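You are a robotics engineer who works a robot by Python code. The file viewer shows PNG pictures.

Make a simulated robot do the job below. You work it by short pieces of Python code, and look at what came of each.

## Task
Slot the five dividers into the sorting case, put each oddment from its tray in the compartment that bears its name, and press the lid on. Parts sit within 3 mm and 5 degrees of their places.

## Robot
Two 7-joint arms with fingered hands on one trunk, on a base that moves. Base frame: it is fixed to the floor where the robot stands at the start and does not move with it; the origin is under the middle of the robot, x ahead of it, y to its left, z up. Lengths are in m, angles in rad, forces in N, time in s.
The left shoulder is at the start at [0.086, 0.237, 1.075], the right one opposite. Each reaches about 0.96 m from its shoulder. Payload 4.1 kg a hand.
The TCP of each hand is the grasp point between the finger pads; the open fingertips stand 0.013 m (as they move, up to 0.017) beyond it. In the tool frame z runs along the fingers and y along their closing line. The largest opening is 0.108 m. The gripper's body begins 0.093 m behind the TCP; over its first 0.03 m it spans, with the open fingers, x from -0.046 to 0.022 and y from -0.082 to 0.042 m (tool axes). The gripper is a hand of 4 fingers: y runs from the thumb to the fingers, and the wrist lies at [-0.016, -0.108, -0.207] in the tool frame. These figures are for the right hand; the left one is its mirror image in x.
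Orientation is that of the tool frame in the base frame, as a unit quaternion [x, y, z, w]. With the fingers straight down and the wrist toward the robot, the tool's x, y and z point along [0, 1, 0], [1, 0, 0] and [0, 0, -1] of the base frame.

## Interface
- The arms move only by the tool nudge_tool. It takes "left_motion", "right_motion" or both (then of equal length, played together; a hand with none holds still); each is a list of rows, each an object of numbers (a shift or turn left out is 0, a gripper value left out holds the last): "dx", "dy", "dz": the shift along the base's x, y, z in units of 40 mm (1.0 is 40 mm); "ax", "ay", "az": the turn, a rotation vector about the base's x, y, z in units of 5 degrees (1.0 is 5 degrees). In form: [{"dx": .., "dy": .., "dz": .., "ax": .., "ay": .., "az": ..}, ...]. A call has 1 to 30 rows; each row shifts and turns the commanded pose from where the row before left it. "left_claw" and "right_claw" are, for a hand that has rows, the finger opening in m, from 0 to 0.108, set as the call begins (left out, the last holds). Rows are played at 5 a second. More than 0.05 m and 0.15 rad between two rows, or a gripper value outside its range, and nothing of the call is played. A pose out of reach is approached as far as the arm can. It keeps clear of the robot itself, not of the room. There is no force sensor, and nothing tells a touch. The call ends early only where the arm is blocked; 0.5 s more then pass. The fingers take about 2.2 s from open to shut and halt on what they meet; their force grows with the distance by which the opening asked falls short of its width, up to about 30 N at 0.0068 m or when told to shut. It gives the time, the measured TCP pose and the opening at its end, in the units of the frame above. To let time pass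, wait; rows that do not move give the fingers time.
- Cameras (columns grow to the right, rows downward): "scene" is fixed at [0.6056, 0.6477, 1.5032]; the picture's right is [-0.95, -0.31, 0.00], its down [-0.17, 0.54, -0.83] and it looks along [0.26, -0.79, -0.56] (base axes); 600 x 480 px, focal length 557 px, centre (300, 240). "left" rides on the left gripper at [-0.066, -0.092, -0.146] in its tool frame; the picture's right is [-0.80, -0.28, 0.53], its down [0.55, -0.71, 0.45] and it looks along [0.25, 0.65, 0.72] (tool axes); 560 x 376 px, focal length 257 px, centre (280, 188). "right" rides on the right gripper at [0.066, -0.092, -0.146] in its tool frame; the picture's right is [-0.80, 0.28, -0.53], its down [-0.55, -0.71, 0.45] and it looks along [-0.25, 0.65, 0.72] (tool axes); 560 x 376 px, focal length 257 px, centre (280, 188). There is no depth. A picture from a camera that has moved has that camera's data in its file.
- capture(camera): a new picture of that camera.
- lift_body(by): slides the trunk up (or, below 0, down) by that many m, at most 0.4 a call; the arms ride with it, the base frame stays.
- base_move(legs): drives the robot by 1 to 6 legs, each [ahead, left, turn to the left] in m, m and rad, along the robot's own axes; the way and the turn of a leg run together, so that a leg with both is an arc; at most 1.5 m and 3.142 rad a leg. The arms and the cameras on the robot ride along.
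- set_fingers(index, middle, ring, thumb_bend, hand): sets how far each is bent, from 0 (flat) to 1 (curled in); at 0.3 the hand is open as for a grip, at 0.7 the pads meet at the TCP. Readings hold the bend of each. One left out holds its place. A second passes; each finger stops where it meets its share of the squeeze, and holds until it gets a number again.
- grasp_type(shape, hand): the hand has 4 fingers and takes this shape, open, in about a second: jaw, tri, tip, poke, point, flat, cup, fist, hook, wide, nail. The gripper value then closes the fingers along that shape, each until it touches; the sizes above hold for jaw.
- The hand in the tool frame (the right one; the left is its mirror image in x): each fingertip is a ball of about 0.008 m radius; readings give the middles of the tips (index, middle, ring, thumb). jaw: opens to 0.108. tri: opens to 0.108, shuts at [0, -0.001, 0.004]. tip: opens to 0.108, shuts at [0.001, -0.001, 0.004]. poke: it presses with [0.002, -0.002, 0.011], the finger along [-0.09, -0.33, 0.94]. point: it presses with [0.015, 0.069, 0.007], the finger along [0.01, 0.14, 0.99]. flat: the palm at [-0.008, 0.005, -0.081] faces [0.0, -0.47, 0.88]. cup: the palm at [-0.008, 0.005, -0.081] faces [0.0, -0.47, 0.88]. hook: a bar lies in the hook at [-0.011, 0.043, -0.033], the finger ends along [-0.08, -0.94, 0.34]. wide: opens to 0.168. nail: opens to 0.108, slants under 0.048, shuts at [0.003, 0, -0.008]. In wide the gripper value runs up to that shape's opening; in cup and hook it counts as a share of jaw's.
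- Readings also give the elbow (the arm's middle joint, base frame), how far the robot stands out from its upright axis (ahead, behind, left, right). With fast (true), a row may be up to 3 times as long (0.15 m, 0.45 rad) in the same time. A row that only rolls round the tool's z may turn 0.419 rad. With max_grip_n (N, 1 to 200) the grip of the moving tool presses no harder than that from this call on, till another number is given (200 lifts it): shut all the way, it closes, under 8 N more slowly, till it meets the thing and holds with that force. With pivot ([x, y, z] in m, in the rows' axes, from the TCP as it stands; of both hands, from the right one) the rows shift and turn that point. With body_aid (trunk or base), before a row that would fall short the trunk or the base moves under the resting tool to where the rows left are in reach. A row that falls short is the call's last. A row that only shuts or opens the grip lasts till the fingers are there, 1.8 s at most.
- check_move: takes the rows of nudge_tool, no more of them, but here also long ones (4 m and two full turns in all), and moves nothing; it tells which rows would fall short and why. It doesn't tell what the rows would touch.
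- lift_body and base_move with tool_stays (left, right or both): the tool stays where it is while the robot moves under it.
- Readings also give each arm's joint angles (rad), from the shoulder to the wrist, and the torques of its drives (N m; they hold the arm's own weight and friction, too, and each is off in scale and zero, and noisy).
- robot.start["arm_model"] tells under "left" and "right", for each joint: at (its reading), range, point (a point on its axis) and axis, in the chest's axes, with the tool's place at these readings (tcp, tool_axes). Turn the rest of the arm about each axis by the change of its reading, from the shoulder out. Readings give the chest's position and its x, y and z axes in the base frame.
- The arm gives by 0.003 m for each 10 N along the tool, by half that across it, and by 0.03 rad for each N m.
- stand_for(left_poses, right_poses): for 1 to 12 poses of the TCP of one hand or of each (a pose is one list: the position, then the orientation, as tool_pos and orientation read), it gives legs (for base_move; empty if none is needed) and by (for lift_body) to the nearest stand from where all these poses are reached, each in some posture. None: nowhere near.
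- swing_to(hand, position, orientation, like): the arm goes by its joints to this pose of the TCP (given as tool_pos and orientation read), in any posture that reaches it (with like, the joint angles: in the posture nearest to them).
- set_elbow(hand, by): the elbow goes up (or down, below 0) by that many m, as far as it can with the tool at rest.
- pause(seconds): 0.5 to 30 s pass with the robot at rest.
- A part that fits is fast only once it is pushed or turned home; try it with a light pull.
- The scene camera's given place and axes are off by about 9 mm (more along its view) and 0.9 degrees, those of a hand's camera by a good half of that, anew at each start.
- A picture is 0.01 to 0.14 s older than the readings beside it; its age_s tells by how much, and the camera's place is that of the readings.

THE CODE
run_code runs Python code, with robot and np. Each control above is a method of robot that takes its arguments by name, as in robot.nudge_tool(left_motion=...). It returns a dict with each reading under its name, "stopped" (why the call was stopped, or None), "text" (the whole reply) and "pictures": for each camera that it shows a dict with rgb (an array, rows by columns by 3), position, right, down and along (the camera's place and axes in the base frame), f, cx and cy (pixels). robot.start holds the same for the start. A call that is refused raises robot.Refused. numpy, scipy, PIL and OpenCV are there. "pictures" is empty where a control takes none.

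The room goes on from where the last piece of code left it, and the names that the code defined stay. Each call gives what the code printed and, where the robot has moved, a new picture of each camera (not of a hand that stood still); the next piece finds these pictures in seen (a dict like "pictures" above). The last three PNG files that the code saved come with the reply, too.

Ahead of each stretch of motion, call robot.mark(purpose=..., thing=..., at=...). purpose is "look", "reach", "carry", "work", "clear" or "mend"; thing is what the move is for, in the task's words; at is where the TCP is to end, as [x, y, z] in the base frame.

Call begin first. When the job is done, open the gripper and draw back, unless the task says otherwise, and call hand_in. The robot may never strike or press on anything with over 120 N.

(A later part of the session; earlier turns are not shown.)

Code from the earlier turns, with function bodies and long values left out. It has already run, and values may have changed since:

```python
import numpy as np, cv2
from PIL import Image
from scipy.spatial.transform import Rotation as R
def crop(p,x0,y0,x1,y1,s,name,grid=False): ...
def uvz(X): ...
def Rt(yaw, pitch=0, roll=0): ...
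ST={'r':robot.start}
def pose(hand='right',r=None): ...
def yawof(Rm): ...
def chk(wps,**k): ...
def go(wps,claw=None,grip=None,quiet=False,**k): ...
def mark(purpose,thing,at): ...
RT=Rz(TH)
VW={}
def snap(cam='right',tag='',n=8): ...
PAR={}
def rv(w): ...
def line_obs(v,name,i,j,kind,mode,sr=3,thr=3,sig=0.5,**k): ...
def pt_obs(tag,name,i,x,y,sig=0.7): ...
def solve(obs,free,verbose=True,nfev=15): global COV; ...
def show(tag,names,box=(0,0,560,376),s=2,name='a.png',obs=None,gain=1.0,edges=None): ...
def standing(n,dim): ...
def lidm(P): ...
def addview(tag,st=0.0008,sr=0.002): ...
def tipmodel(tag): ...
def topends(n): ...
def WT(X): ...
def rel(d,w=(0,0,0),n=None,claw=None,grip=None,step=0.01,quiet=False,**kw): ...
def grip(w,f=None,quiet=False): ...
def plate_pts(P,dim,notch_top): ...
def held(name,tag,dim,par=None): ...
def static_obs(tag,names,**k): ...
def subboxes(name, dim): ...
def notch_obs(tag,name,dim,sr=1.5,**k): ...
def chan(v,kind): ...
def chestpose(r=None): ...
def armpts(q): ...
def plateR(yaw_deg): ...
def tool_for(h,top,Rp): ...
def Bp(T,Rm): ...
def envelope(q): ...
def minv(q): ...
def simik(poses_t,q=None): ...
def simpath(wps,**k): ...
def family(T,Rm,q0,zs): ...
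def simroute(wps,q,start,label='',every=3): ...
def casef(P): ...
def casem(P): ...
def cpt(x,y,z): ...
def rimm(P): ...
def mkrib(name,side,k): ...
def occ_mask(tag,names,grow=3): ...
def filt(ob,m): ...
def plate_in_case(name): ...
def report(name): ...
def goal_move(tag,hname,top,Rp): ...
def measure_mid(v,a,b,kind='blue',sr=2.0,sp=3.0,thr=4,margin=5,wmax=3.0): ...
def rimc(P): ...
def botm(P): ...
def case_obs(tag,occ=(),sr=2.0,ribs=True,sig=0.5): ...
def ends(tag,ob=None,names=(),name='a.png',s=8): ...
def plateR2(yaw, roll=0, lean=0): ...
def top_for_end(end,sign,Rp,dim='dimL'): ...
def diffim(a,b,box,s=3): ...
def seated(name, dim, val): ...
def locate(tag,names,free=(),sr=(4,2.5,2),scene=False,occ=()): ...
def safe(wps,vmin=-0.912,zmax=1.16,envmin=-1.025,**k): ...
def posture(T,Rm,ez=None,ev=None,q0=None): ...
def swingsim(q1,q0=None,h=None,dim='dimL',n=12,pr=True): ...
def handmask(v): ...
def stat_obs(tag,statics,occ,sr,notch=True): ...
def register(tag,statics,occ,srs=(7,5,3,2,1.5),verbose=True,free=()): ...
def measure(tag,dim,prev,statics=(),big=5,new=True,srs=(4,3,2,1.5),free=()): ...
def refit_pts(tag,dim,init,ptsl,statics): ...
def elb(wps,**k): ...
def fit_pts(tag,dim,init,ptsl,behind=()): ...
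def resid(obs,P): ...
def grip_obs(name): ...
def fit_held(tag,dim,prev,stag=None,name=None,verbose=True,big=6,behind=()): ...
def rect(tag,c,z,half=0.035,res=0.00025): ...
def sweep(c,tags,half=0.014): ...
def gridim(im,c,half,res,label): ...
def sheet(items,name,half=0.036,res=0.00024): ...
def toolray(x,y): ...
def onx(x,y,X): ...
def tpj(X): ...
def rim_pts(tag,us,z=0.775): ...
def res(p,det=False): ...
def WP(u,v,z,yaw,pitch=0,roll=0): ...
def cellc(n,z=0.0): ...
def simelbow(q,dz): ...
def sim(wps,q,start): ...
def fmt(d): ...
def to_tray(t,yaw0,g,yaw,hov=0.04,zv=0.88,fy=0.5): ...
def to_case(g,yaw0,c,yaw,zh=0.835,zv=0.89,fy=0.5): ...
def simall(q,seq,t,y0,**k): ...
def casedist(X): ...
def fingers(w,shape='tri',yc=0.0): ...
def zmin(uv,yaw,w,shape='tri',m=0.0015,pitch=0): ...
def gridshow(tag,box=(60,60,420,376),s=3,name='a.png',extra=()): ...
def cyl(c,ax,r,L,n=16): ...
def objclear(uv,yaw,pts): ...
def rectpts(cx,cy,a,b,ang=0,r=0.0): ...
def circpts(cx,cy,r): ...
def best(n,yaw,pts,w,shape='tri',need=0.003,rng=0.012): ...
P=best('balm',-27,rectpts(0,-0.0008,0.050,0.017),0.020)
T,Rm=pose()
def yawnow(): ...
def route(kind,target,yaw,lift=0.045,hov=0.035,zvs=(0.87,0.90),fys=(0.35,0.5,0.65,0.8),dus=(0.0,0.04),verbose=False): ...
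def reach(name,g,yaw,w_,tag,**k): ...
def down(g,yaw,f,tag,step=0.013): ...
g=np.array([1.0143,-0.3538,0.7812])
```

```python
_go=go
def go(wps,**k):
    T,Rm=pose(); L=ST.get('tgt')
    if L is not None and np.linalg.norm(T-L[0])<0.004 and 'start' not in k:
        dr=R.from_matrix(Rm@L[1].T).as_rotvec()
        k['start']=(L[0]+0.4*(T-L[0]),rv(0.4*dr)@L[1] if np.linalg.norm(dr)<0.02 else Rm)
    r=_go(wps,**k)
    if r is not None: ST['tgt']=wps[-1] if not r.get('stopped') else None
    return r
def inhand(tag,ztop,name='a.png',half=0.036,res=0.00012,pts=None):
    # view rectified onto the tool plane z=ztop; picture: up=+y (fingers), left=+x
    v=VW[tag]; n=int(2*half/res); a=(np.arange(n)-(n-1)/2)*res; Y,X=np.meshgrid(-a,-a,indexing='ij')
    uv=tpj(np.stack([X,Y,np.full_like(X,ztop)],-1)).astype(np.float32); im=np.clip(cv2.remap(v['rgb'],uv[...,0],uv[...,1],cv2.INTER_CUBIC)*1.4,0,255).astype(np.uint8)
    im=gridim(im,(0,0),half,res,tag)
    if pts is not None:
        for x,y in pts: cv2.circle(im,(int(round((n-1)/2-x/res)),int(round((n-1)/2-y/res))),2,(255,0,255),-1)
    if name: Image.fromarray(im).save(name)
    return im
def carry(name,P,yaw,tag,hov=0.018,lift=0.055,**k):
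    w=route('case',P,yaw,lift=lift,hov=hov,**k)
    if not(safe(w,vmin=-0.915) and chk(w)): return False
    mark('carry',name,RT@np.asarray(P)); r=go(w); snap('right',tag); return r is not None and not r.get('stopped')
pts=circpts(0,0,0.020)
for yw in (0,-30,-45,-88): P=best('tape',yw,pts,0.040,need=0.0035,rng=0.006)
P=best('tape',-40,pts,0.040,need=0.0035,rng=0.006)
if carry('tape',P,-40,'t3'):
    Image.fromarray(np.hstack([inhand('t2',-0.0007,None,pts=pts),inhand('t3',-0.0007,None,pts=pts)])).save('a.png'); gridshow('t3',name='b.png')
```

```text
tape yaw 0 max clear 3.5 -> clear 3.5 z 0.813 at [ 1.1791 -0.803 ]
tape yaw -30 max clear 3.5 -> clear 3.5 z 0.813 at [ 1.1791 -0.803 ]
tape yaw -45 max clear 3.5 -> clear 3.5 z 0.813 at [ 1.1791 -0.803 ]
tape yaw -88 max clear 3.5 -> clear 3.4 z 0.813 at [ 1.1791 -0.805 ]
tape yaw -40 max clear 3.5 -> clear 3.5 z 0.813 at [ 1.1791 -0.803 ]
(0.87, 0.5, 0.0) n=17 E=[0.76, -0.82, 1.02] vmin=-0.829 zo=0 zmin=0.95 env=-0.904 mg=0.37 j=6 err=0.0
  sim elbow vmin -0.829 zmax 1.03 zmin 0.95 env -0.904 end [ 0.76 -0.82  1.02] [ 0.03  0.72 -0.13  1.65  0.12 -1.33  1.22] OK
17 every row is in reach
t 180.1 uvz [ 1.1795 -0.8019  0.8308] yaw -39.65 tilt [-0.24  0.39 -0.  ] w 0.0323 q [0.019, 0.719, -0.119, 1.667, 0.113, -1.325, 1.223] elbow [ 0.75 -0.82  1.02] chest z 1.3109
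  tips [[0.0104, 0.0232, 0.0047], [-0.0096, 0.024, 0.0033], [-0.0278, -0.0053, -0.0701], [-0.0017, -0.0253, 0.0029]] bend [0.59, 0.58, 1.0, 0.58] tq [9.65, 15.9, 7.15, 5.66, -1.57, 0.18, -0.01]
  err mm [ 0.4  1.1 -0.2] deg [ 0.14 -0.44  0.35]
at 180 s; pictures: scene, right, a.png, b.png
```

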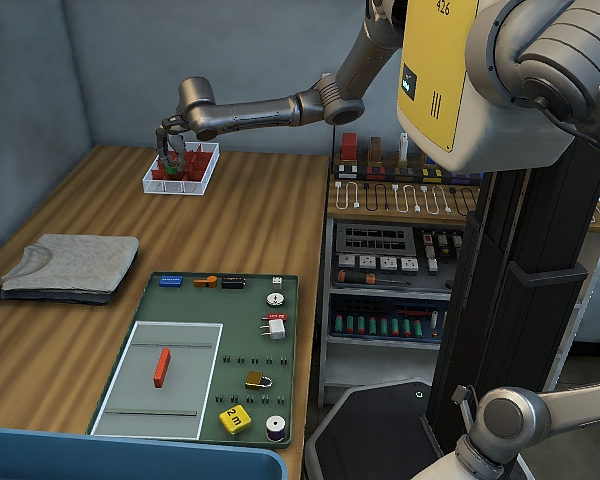

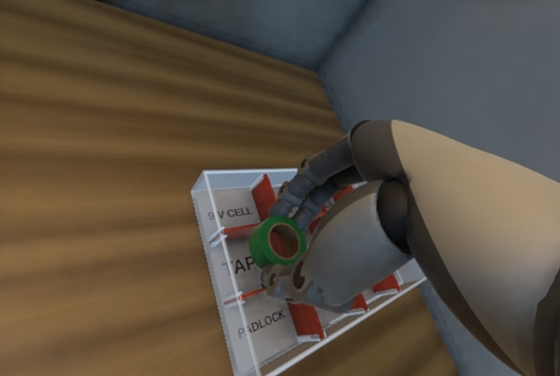

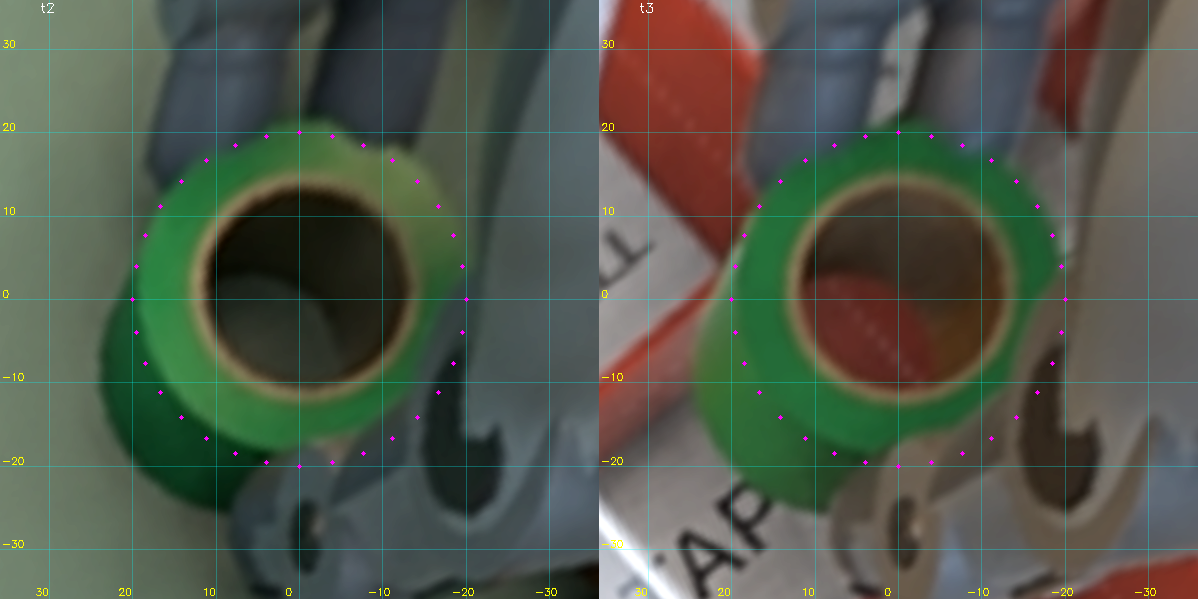

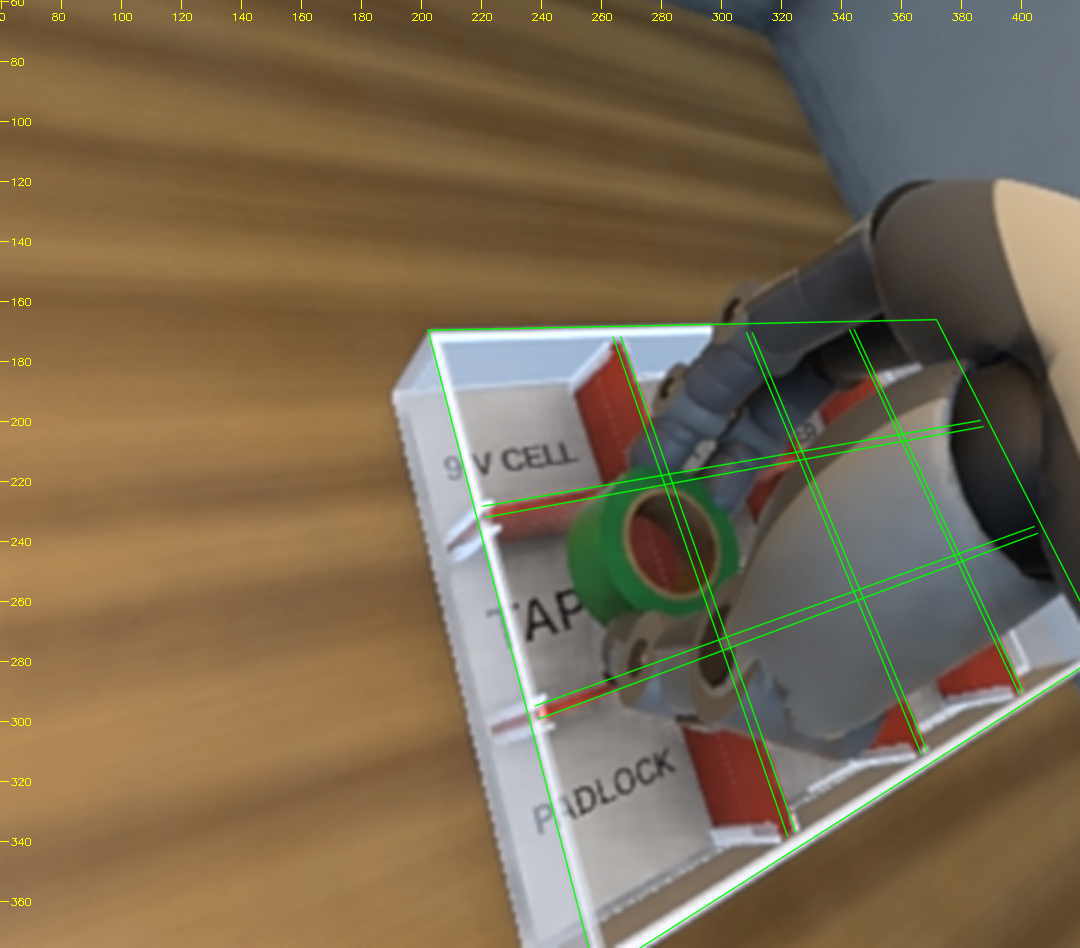

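```python
def release(name,P,yaw,w_,tag,dz=-0.001):
    r=go([WP(P[0],P[1],P[2]+dz,yaw)],step=0.01)
    if r is None or r.get('stopped'): return
    e=uvz(pose()[0])-P
    if np.linalg.norm(e[:2])>0.0022: print('OFF',e); return
    mark('clear',name,pose()[0]+[0,0,0.045]); grip(w_); snap('right',tag); crop(VW[tag],160,150,380,330,4,'a.png',grid=20)
P=best('tape',-40,circpts(-0.0006,0.0012,0.020),0.042,need=0.0035,rng=0.006)
release('tape',P,-40,0.043,'t4')
```

```text
tape yaw -40 max clear 3.5 -> clear 3.5 z 0.813 at [ 1.1786 -0.8018]
t 181.2 uvz [ 1.1788 -0.8008  0.813 ] yaw -40.16 tilt [-0.05  0.51 -0.  ] w 0.033 q [0.023, 0.696, -0.131, 1.623, 0.087, -1.292, 1.237] elbow [ 0.75 -0.82  1.01] chest z 1.3109
  tips [[0.0104, 0.0232, 0.0047], [-0.0096, 0.024, 0.0033], [-0.0278, -0.0053, -0.0701], [-0.0017, -0.0253, 0.0029]] bend [0.58, 0.58, 1.0, 0.57] tq [10.4, 15.11, 6.52, 6.02, -1.72, 0.08, 0.05]
  err mm [0.2 0.9 1. ] deg [ 0.36 -0.36 -0.16]
t 182.6 uvz [ 1.1787 -0.801   0.813 ] yaw -40.16 tilt [-0.14  0.45 -0.  ] w 0.0428 q [0.023, 0.696, -0.131, 1.623, 0.087, -1.292, 1.237] elbow [ 0.75 -0.82  1.01] chest z 1.3109
  tips [[0.0095, 0.0297, 0.0041], [-0.0091, 0.0291, 0.0039], [-0.0277, -0.0072, -0.0616], [-0.0017, -0.0298, 0.0029]] bend [0.54, 0.54, 0.96, 0.54] tq [9.76, 15.8, 6.29, 5.88, -1.59, 0.18, -0.01]
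at 183 s; pictures: scene, right, a.png
```

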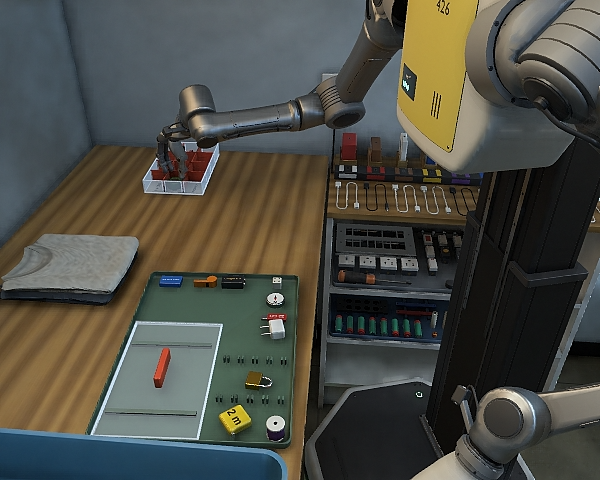

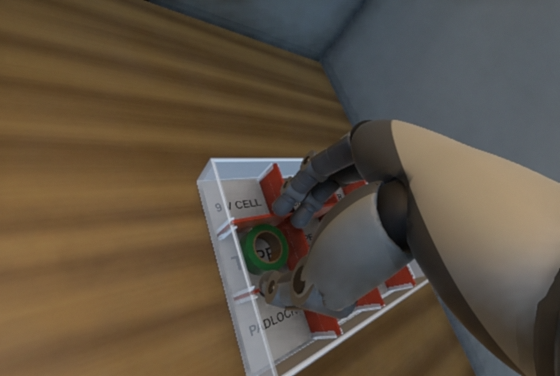

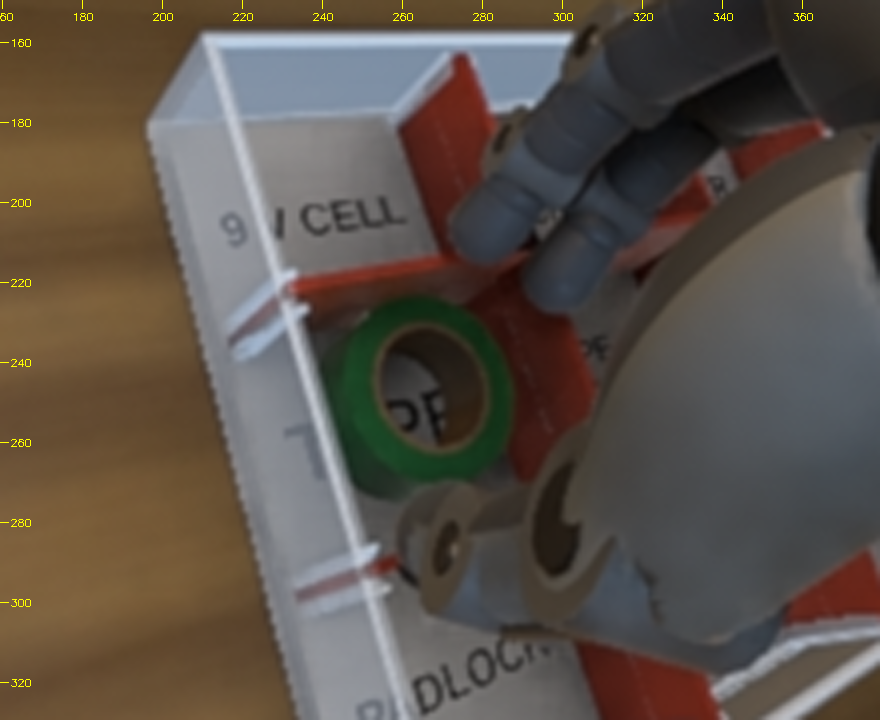

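```python
g=np.array([1.0148,-0.3974,0.7805])
if reach('whistle',g,93.4,0.014,'w1',hov=0.03):
    sheet([('whistle',(1.005,-0.403),0.781,['w1','b1','b2','t1'])],'b.png')
    e=uvz(pose()[0])-g
    if np.linalg.norm(e[:2])<0.003: down(g,93.4,6,'w2'); inhand('w2',-0.0005)
```

```text
(0.87, 0.5, 0.0) n=24 E=[0.88, -0.8, 1.08] vmin=-0.881 zo=1.09 zmin=1.02 env=-0.956 mg=0.39 j=4 err=0.0
  sim elbow vmin -0.881 zmax 1.09 zmin 1.02 env -0.956 end [ 0.88 -0.8   1.08] [ 0.43  0.87 -0.96  1.99  1.07 -0.87 -0.38] OK
24 every row is in reach
t 188.4 uvz [ 1.0146 -0.3961  0.8119] yaw 93.41 tilt [0.11 0.02 0.  ] w 0.0137 q [0.429, 0.873, -0.956, 2.005, 1.054, -0.874, -0.368] elbow [ 0.88 -0.8   1.08] chest z 1.3088
  tips [[0.0089, 0.0142, 0.0043], [-0.0095, 0.0147, 0.0042], [-0.0272, -0.0078, -0.0605], [0.0001, -0.0155, 0.003]] bend [0.65, 0.65, 0.95, 0.65] tq [14.43, 10.09, 7.63, 4.96, -0.66, 0.62, -0.03]
  err mm [-0.2  1.3  1.4] deg [-0.11  0.01  0.01]
t 189.7 uvz [ 1.0146 -0.3975  0.7806] yaw 93.52 tilt [0.11 0.02 0.  ] w 0.0137 q [0.412, 0.838, -0.981, 1.932, 1.045, -0.831, -0.419] elbow [ 0.87 -0.79  1.07] chest z 1.3088
  tips [[0.0089, 0.0142, 0.0043], [-0.0095, 0.0147, 0.0042], [-0.0272, -0.0078, -0.0605], [0.0001, -0.0155, 0.003]] bend [0.65, 0.65, 0.95, 0.65] tq [13.46, 9.49, 7.36, 5.71, -0.72, 0.59, -0.01]
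  err mm [-0.2 -0.1  0.8] deg [-0.11  0.01  0.12]
t 191.0 uvz [ 1.0147 -0.3979  0.7807] yaw 93.41 tilt [0.23 0.03 0.  ] w 0.0027 q [0.412, 0.838, -0.979, 1.932, 1.045, -0.831, -0.419] elbow [ 0.87 -0.8   1.07] chest z 1.3088
  tips [[0.0092, 0.0084, 0.0037], [-0.0107, 0.0087, 0.0041], [-0.0267, -0.0086, -0.0639], [0.001, -0.0086, 0.0027]] bend [0.69, 0.69, 0.97, 0.69] tq [13.78, 9.74, 7.57, 5.58, -0.79, 0.56, -0.02]
at 191 s; pictures: scene, right, b.png, a.png
```

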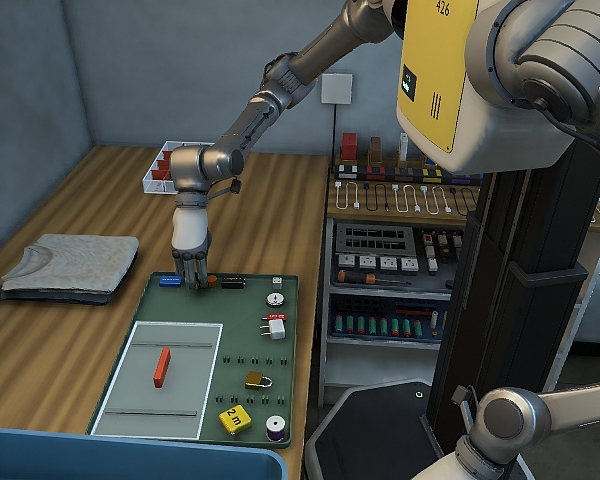

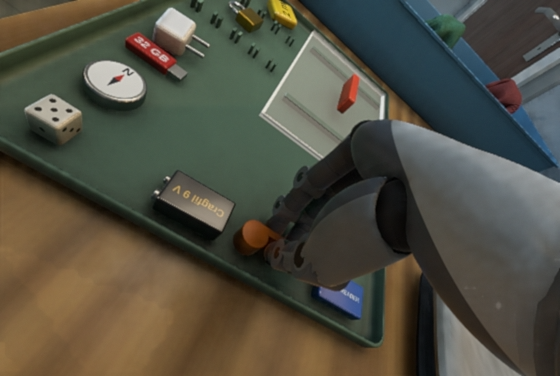

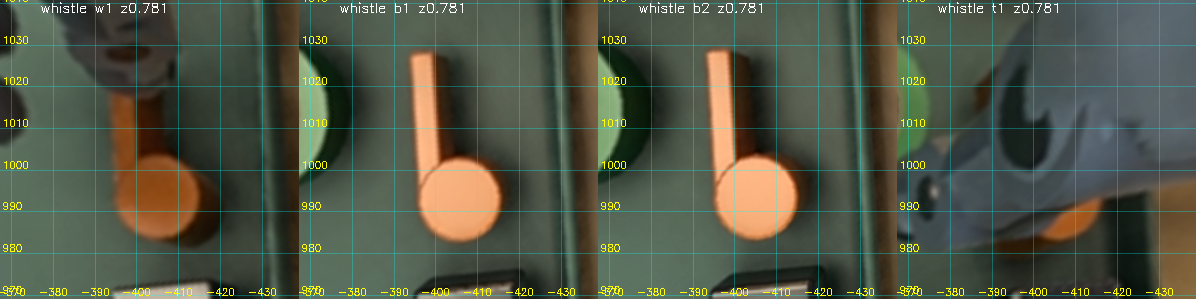

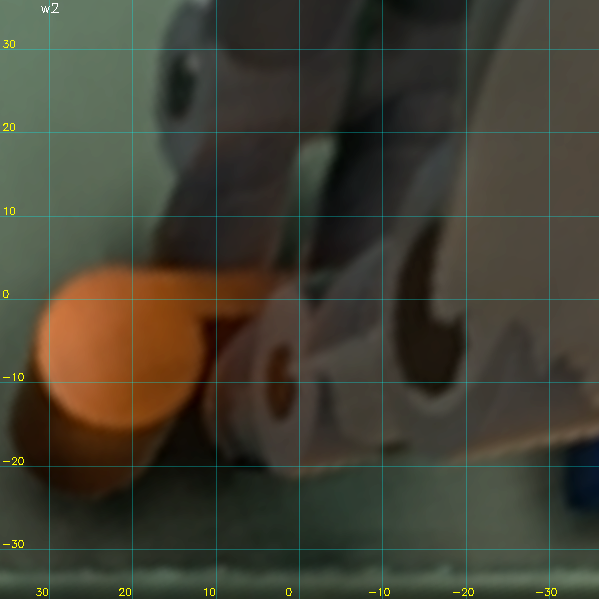

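```python
pts=np.r_[circpts(0.0215,-0.0058,0.0102),rectpts(0.004,0.0008,0.036,0.0056)]
for yw in (2,-10,-20,-30,-45): P=best('whistle',yw,pts,0.009,need=0.003,rng=0.012)
for yw in (-10,-20,-30): route('case',P,yw,lift=0.055,hov=0.025)
```

```text
whistle yaw 2 max clear 5.7 -> clear 5.5 z 0.8025 at [ 1.1326 -0.9339]
whistle yaw -10 max clear 5.1 -> clear 3.8 z 0.803 at [ 1.1316 -0.933 ]
whistle yaw -20 max clear 5.2 -> clear 3.4 z 0.807 at [ 1.1309 -0.9326]
whistle yaw -30 max clear 5.6 -> clear 3.5 z 0.808 at [ 1.1321 -0.9319]
whistle yaw -45 max clear 7.2 -> clear 3.7 z 0.8055 at [ 1.1303 -0.9296]
(0.87, 0.8, 0.0) n=23 E=[0.69, -0.93, 1.12] vmin=-0.938 zo=1.13 zmin=1.08 env=-1.013 mg=0.33 j=4 err=0.0
(0.87, 0.8, 0.0) n=25 E=[0.69, -0.91, 1.09] vmin=-0.921 zo=1.1 zmin=1.05 env=-0.996 mg=0.32 j=4 err=0.0
(0.87, 0.8, 0.0) n=26 E=[0.69, -0.89, 1.07] vmin=-0.902 zo=1.09 zmin=1.03 env=-0.974 mg=0.32 j=4 err=0.0
at 191 s; pictures: none, as the robot has not moved
```

```python
P=best('whistle',-43,pts,0.009,need=0.004,rng=0.012)
if carry('whistle',P,-43,'w3',hov=0.022):
    inhand('w3',-0.0005,pts=pts); gridshow('w3',name='b.png')
```

```text
whistle yaw -43 max clear 7.2 -> clear 4.2 z 0.807 at [ 1.1267 -0.9307]
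(0.87, 0.65, 0.0) n=24 E=[0.7, -0.88, 1.05] vmin=-0.891 zo=1.09 zmin=1.05 env=-0.966 mg=0.32 j=4 err=0.0
  sim elbow vmin -0.891 zmax 1.09 zmin 1.05 env -0.966 end [ 0.7  -0.88  1.05] [-0.17  0.83  0.04  1.62  0.25 -1.17  1.16] OK
24 every row is in reach
t 197.1 uvz [ 1.127  -0.9297  0.8278] yaw -42.83 tilt [ 0.06 -0.1  -0.  ] w 0.002 q [-0.175, 0.812, 0.061, 1.637, 0.236, -1.176, 1.141] elbow [ 0.7  -0.87  1.05] chest z 1.3088
  tips [[0.0092, 0.0084, 0.0037], [-0.0083, 0.0085, 0.0042], [-0.0271, -0.0042, -0.0707], [0.001, -0.0086, 0.0027]] bend [0.69, 0.69, 1.0, 0.7] tq [6.5, 18.57, 7.55, 5.58, -1.55, 0.31, -0.04]
  err mm [ 0.3  1.  -1.2] deg [-0.03  0.11  0.17]
at 197 s; pictures: scene, right, a.png, b.png
```

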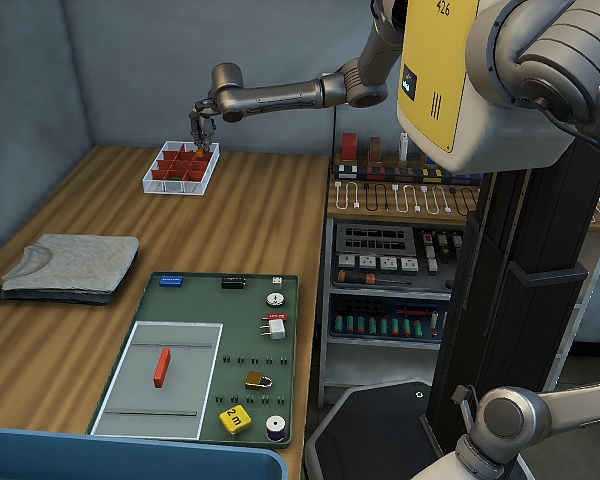

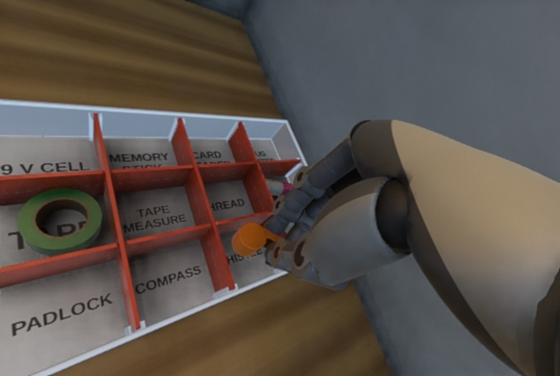

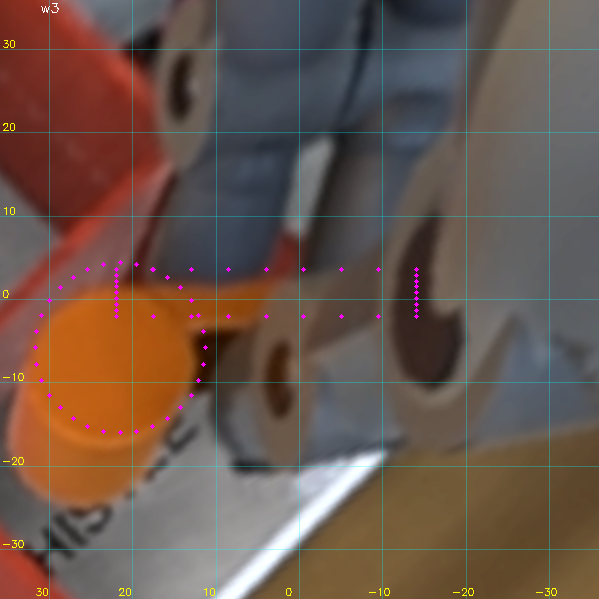

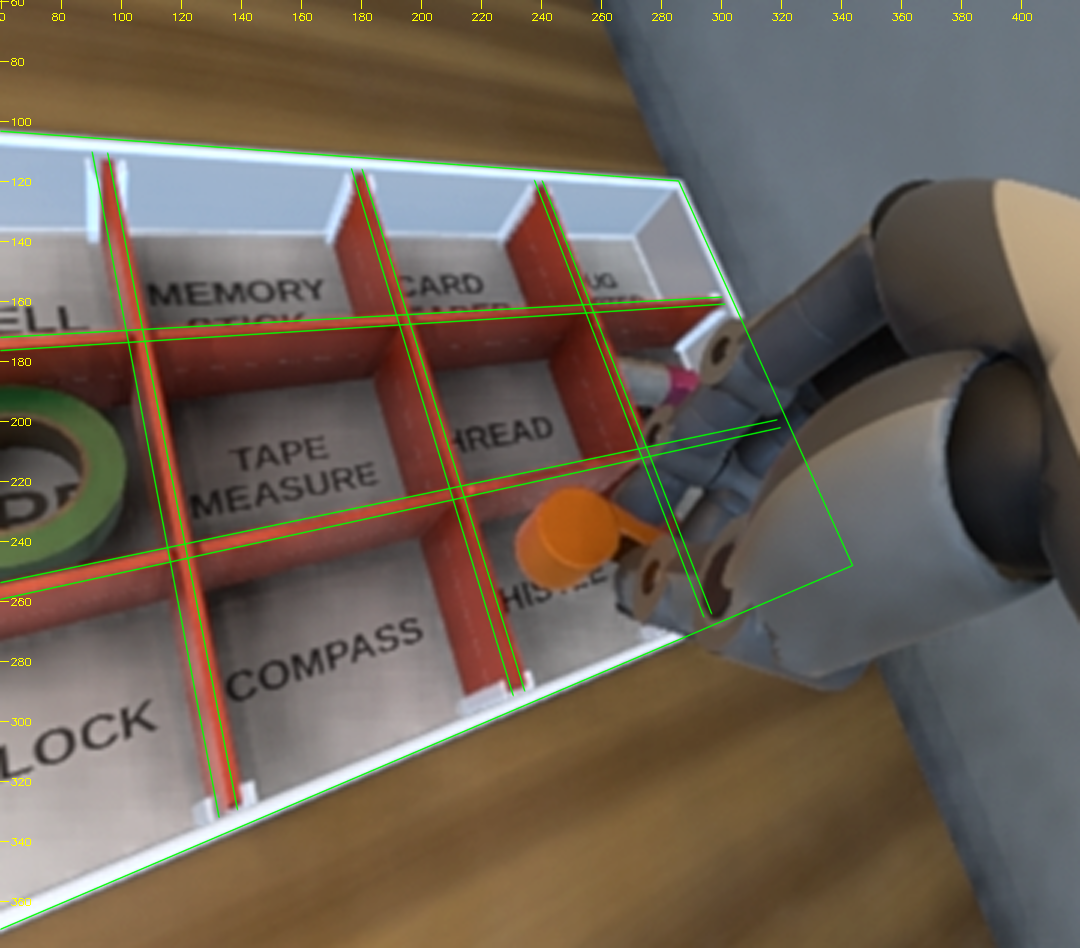

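```python
pts=np.r_[circpts(0.0228,-0.008,0.0105),rectpts(0.004,-0.0005,0.036,0.0056)]
P=best('whistle',-43,pts,0.010,need=0.004,rng=0.012)
release('whistle',P,-43,0.011,'w4')
sheet([('dice',(0.859,-0.413),0.784,['w1','w2','S2e2','S1b']),('compass',(0.857,-0.364),0.776,['w1','w2','S2e2','B']),('usb',(0.853,-0.31),0.773,['w1','w2','S2e2','B']),('cell',(0.95,-0.409),0.782,['w1','w2','t1','S3b'])],'b.png')
for n,c_,h in (('dice',(0.859,-0.413),0.008),('compass',(0.857,-0.364),0.013),('usb',(0.847,-0.314),0.008)):
    print(n,sweep(c_,['w1','w2','S2e2','S2a','B','X','S1b'],h))
```

```text
whistle yaw -43 max clear 6.6 -> clear 6.6 z 0.8125 at [ 1.1287 -0.9358]
t 198.2 uvz [ 1.1289 -0.9356  0.8116] yaw -42.83 tilt [-0.21  0.14 -0.  ] w 0.002 q [-0.164, 0.796, 0.052, 1.576, 0.223, -1.121, 1.136] elbow [ 0.7  -0.87  1.04] chest z 1.3088
  tips [[0.0092, 0.0084, 0.0037], [-0.0083, 0.0085, 0.0042], [-0.0271, -0.0042, -0.0707], [0.001, -0.0086, 0.0027]] bend [0.69, 0.69, 1.0, 0.7] tq [5.46, 17.68, 7.98, 5.55, -1.55, 0.35, 0.06]
  err mm [0.2 0.2 0.1] deg [-0.04 -0.25  0.17]
t 199.7 uvz [ 1.1288 -0.9355  0.8117] yaw -42.83 tilt [-0.12  0.2  -0.  ] w 0.0093 q [-0.164, 0.796, 0.052, 1.578, 0.222, -1.121, 1.136] elbow [ 0.7  -0.87  1.04] chest z 1.3088
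  tips [[0.0095, 0.0131, 0.0033], [-0.0089, 0.0119, 0.004], [-0.0266, -0.0064, -0.0619], [0.0001, -0.014, 0.0034]] bend [0.66, 0.66, 0.96, 0.67] tq [5.83, 18.64, 7.14, 5.34, -1.56, 0.3, 0.0]
dice (np.float64(0.783), np.float32(0.57))
compass (np.float64(0.7755), np.float32(0.69))
usb (np.float64(0.7745), np.float32(0.59))
at 200 s; pictures: scene, right, a.png, b.png
```

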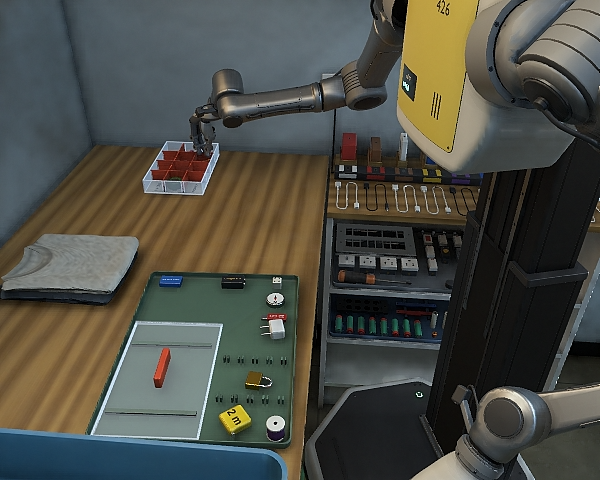

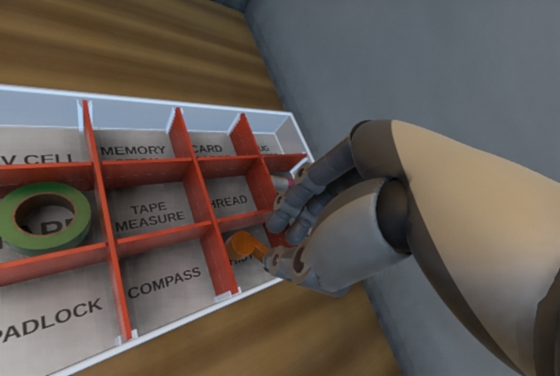

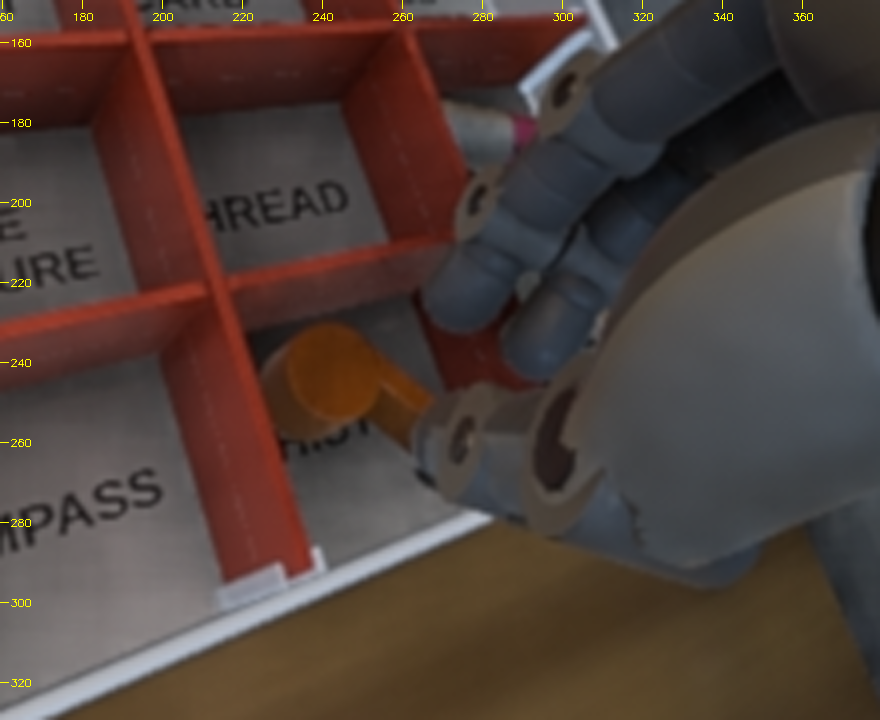

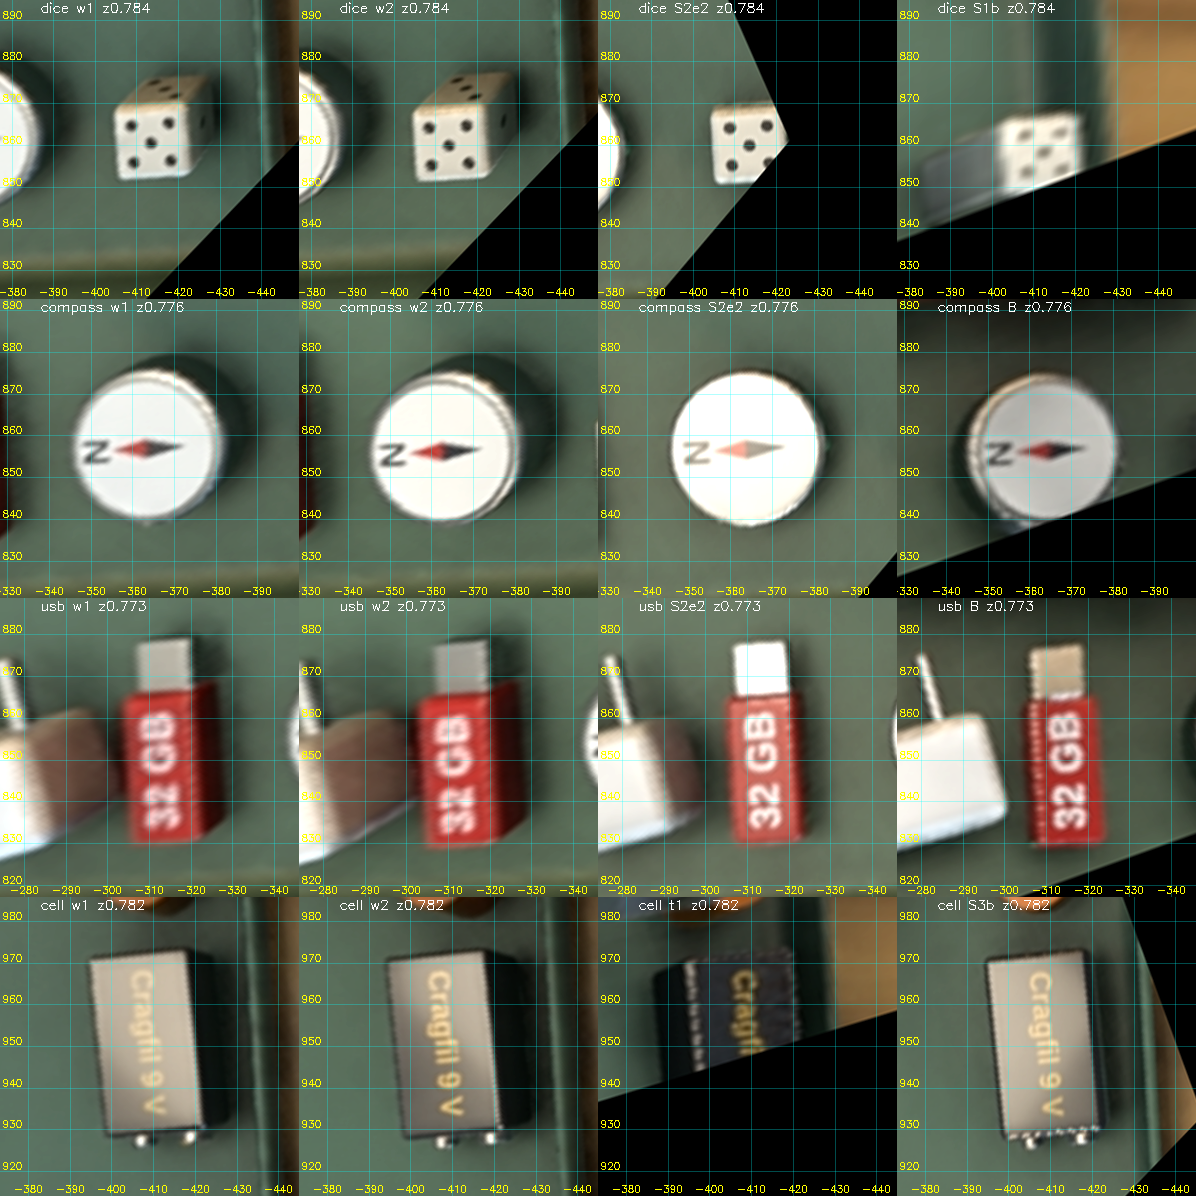

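```python
def zmins(UV,yaw,w,shape='tri',m=0.0015):
    S=fingers(w,shape); S=S[S[:,2]>-0.022]; Rm=RT.T@Rt(yaw); Q=S[:,:3]@Rm.T; UV=np.array(UV); lo=np.full(len(UV),0.785); hi=np.full(len(UV),0.82)
    for it in range(7):
        z=(lo+hi)/2; d=(casedist(np.c_[UV,z][:,None,:]+Q[None])-S[:,3]).min(1); ok=d>=m; hi=np.where(ok,z,hi); lo=np.where(ok,lo,z)
    return hi
def best(n,yaw,pts,w,shape='tri',need=0.003,rng=0.012):
    c=cellc(n); Rm=RT.T@Rt(yaw); off=(Rm@np.r_[(pts.min(0)+pts.max(0))/2,0])[:2]; a=np.arange(-rng,rng+1e-6,0.001)
    UV=np.array([c[:2]-off+[du,dv] for du in a for dv in a]); Q=np.c_[pts[:,:2],np.zeros(len(pts))]@Rm.T
    K=casedist(np.c_[UV,np.full(len(UV),0.785)][:,None,:]+Q[None]).min(1)
    cc,Rc=casef(PAR); Y=((np.c_[UV,np.full(len(UV),0.785)][:,None,:]+Q[None]-c)@Rc); ins=(np.abs(Y[...,0]).max(1)<0.0245)&(np.abs(Y[...,1]).max(1)<0.0295)
    K=np.where(ins,K,0); km=K.max(); s=K>=min(need,km-0.0003); UV,K=UV[s],K[s]; Z=zmins(UV,yaw,w,shape); i=np.argmin(Z-0.6*K+0.02*np.linalg.norm(UV+off-c[:2],axis=1))
    print(n,'yaw',yaw,'max clear %.1f'%(km*1e3),'-> clear %.1f'%(K[i]*1e3),'z %.4f'%Z[i],'at',UV[i].round(4)); return np.r_[UV[i],Z[i]]
g=np.array([0.9500,-0.4088,0.7812])
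if reach('9 V cell',g,5,0.054,'c1',hov=0.032):
    e=uvz(pose()[0])-g
    if np.linalg.norm(e[:2])<0.003: down(g,5,8,'c2'); inhand('c2',-0.0007)
```

```text
(0.87, 0.35, 0.0) n=18 E=[0.68, -0.72, 0.95] vmin=-0.882 zo=1.05 zmin=0.95 env=-0.958 mg=0.25 j=4 err=0.0
  sim elbow vmin -0.882 zmax 1.05 zmin 0.95 env -0.958 end [ 0.68 -0.72  0.95] [-0.04  0.4  -0.87  2.12 -0.35 -1.5   1.12] OK
18 every row is in reach
t 203.8 uvz [ 0.9503 -0.4062  0.8127] yaw 5.21 tilt [-0.16 -0.03  0.  ] w 0.0529 q [-0.045, 0.401, -0.873, 2.122, -0.363, -1.497, 1.121] elbow [ 0.68 -0.72  0.95] chest z 1.3112
  tips [[0.0095, 0.035, 0.0034], [-0.0095, 0.0351, 0.0038], [-0.027, -0.0067, -0.0596], [-0.0032, -0.0354, 0.003]] bend [0.5, 0.5, 0.95, 0.51] tq [4.73, 3.1, 2.76, 7.92, -1.47, 0.31, 0.04]
  err mm [ 0.3  2.6 -0.5] deg [-0.01 -0.16  0.21]
t 205.7 uvz [ 0.9506 -0.4086  0.7809] yaw 4.89 tilt [-0.09  0.07 -0.  ] w 0.0529 q [-0.068, 0.401, -0.873, 2.033, -0.384, -1.398, 1.155] elbow [ 0.68 -0.72  0.95] chest z 1.3112
  tips [[0.0095, 0.035, 0.0034], [-0.0095, 0.0351, 0.0038], [-0.027, -0.0067, -0.0596], [-0.0032, -0.0354, 0.003]] bend [0.5, 0.5, 0.95, 0.51] tq [4.2, 2.99, 1.87, 7.78, -1.55, 0.32, 0.07]
  err mm [0.6 0.2 0.4] deg [ 0.07 -0.09 -0.11]
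t 207.0 uvz [ 0.9506 -0.4084  0.7813] yaw 4.89 tilt [ 0.  0. -0.] w 0.043 q [-0.068, 0.401, -0.873, 2.033, -0.382, -1.4, 1.155] elbow [ 0.68 -0.72  0.95] chest z 1.3112
  tips [[0.0102, 0.0275, 0.0041], [-0.0087, 0.0282, 0.0033], [-0.0272, -0.0062, -0.0653], [-0.0025, -0.0297, 0.003]] bend [0.55, 0.54, 0.98, 0.54] tq [5.22, 2.22, 2.14, 7.26, -1.31, 0.04, -0.06]
at 207 s; pictures: scene, right, a.png
```

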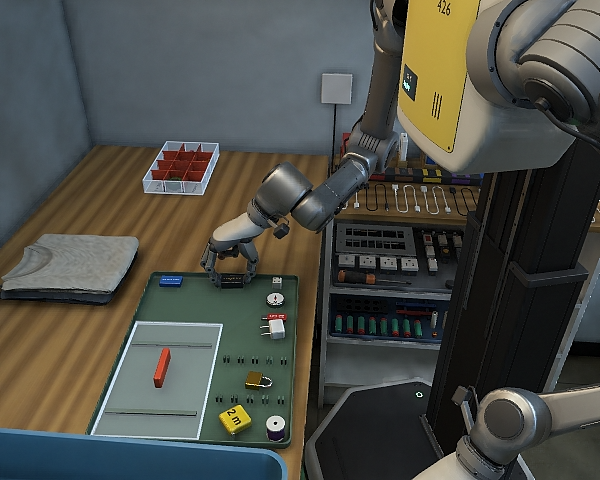

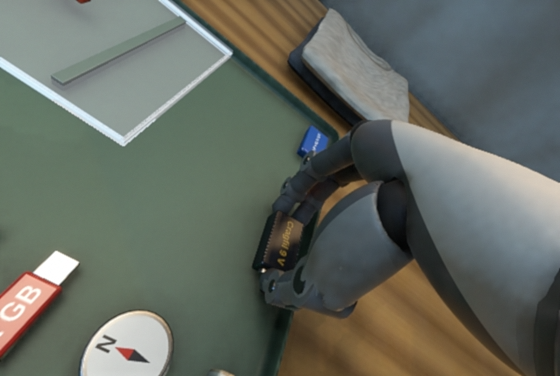

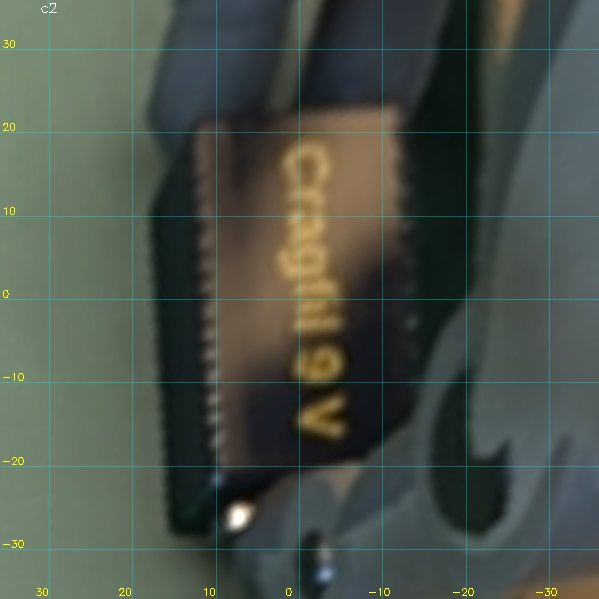

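```python
pts=rectpts(-0.001,-0.0005,0.025,0.0465,-3.3)
P=best('cell',-89,pts,0.05,need=0.0045)
if carry('9 V cell',P,-89,'c3',hov=0.018):
    inhand('c3',-0.0007,pts=pts); gridshow('c3',name='b.png')
```

```text
cell yaw -89 max clear 5.4 -> clear 5.4 z 0.8137 at [ 1.2308 -0.8018]
(0.87, 0.35, 0.0) n=19 E=[0.88, -0.7, 1.02] vmin=-0.757 zo=0 zmin=0.95 env=-0.831 mg=0.22 j=6 err=0.0
  sim elbow vmin -0.757 zmax 1.03 zmin 0.95 env -0.832 end [ 0.88 -0.7   1.02] [ 0.43  0.51 -0.03  1.12 -0.14 -1.71  1.74] OK
19 every row is in reach
t 212.0 uvz [ 1.2305 -0.8012  0.8305] yaw -89.02 tilt [-0.23 -0.03  0.  ] w 0.0423 q [0.414, 0.51, -0.028, 1.159, -0.136, -1.723, 1.74] elbow [ 0.88 -0.71  1.02] chest z 1.3107
  tips [[0.0089, 0.0284, 0.0042], [-0.0087, 0.0282, 0.0033], [-0.0274, -0.0043, -0.0711], [-0.0025, -0.0297, 0.003]] bend [0.55, 0.54, 1.0, 0.54] tq [18.62, 13.78, 3.0, 6.64, -1.72, -0.16, 0.02]
  err mm [-0.4  0.6 -1.2] deg [-0.23  0.02 -0.02]
at 212 s; pictures: scene, right, a.png, b.png
```

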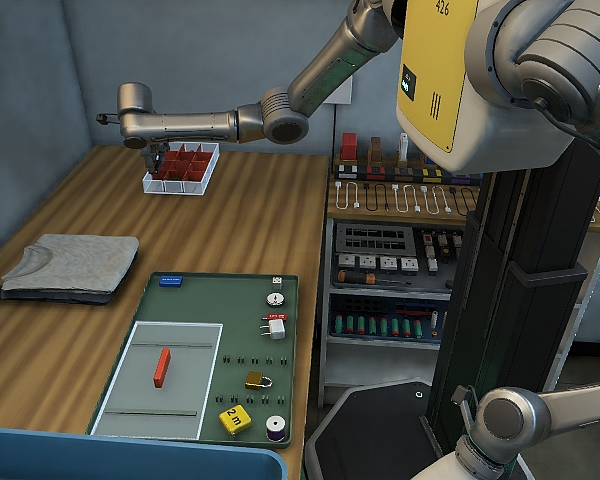

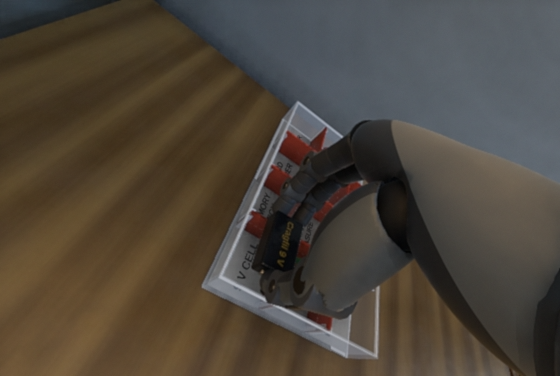

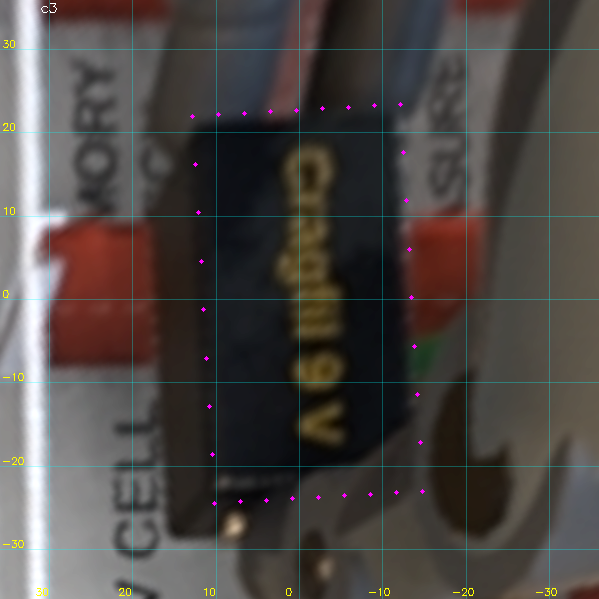

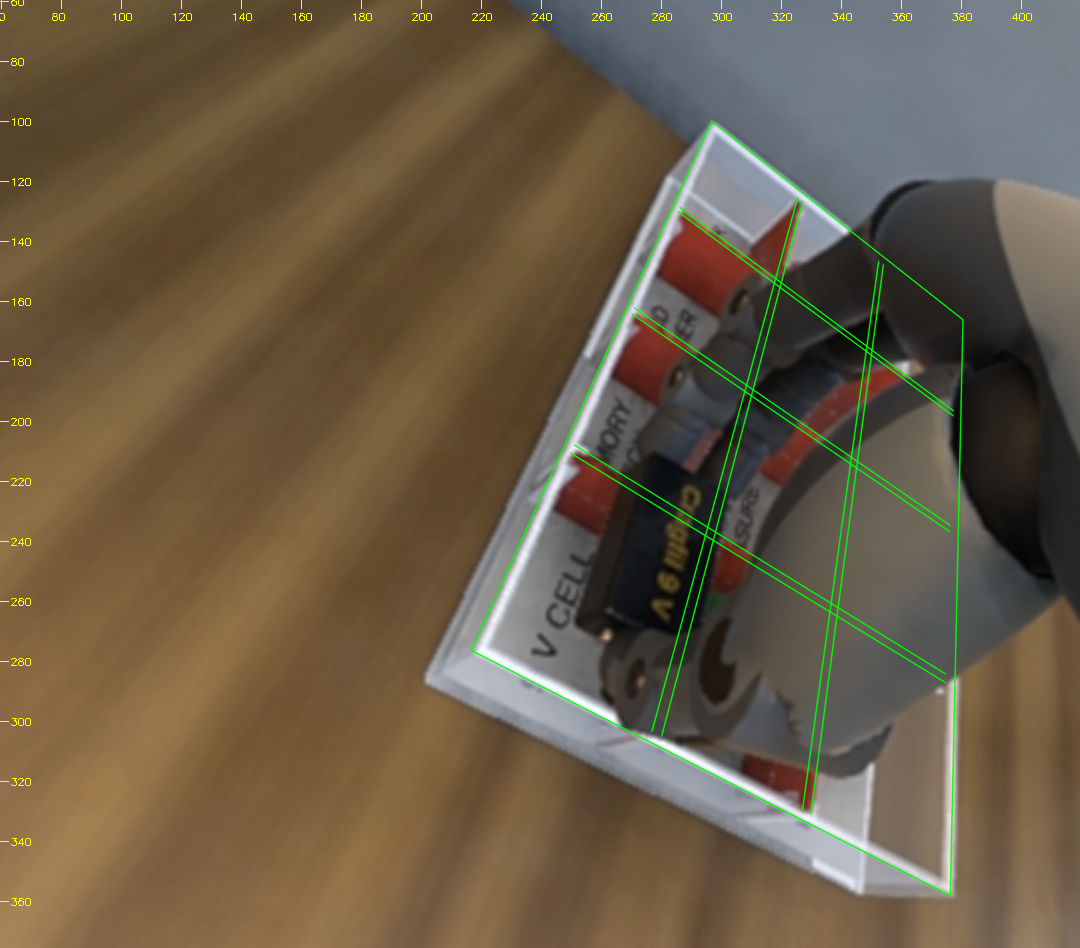

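```python
release('9 V cell',P,-89,0.053,'c4')
```

```text
t 213.1 uvz [ 1.2299 -0.8036  0.814 ] yaw -89.02 tilt [-0.11 -0.01  0.  ] w 0.0423 q [0.415, 0.501, -0.033, 1.11, -0.138, -1.677, 1.758] elbow [ 0.87 -0.7   1.02] chest z 1.3107
  tips [[0.0089, 0.0284, 0.0042], [-0.0087, 0.0282, 0.0033], [-0.0274, -0.0043, -0.0711], [-0.0025, -0.0297, 0.003]] bend [0.55, 0.54, 1.0, 0.53] tq [16.86, 12.88, 2.9, 5.97, -1.19, -0.22, -0.05]
  err mm [-0.9 -1.8  1.3] deg [-0.11  0.01 -0.02]
t 214.6 uvz [ 1.2297 -0.8024  0.8126] yaw -89.02 tilt [-0.23 -0.03  0.  ] w 0.0527 q [0.415, 0.499, -0.035, 1.108, -0.14, -1.676, 1.759] elbow [ 0.87 -0.7   1.02] chest z 1.3107
  tips [[0.0097, 0.0336, 0.0034], [-0.0093, 0.0342, 0.0036], [-0.0274, -0.0078, -0.0613], [-0.0026, -0.0344, 0.0033]] bend [0.5, 0.5, 0.97, 0.51] tq [17.91, 14.19, 3.11, 6.57, -1.68, -0.27, -0.04]
at 215 s; pictures: scene, right, a.png
```

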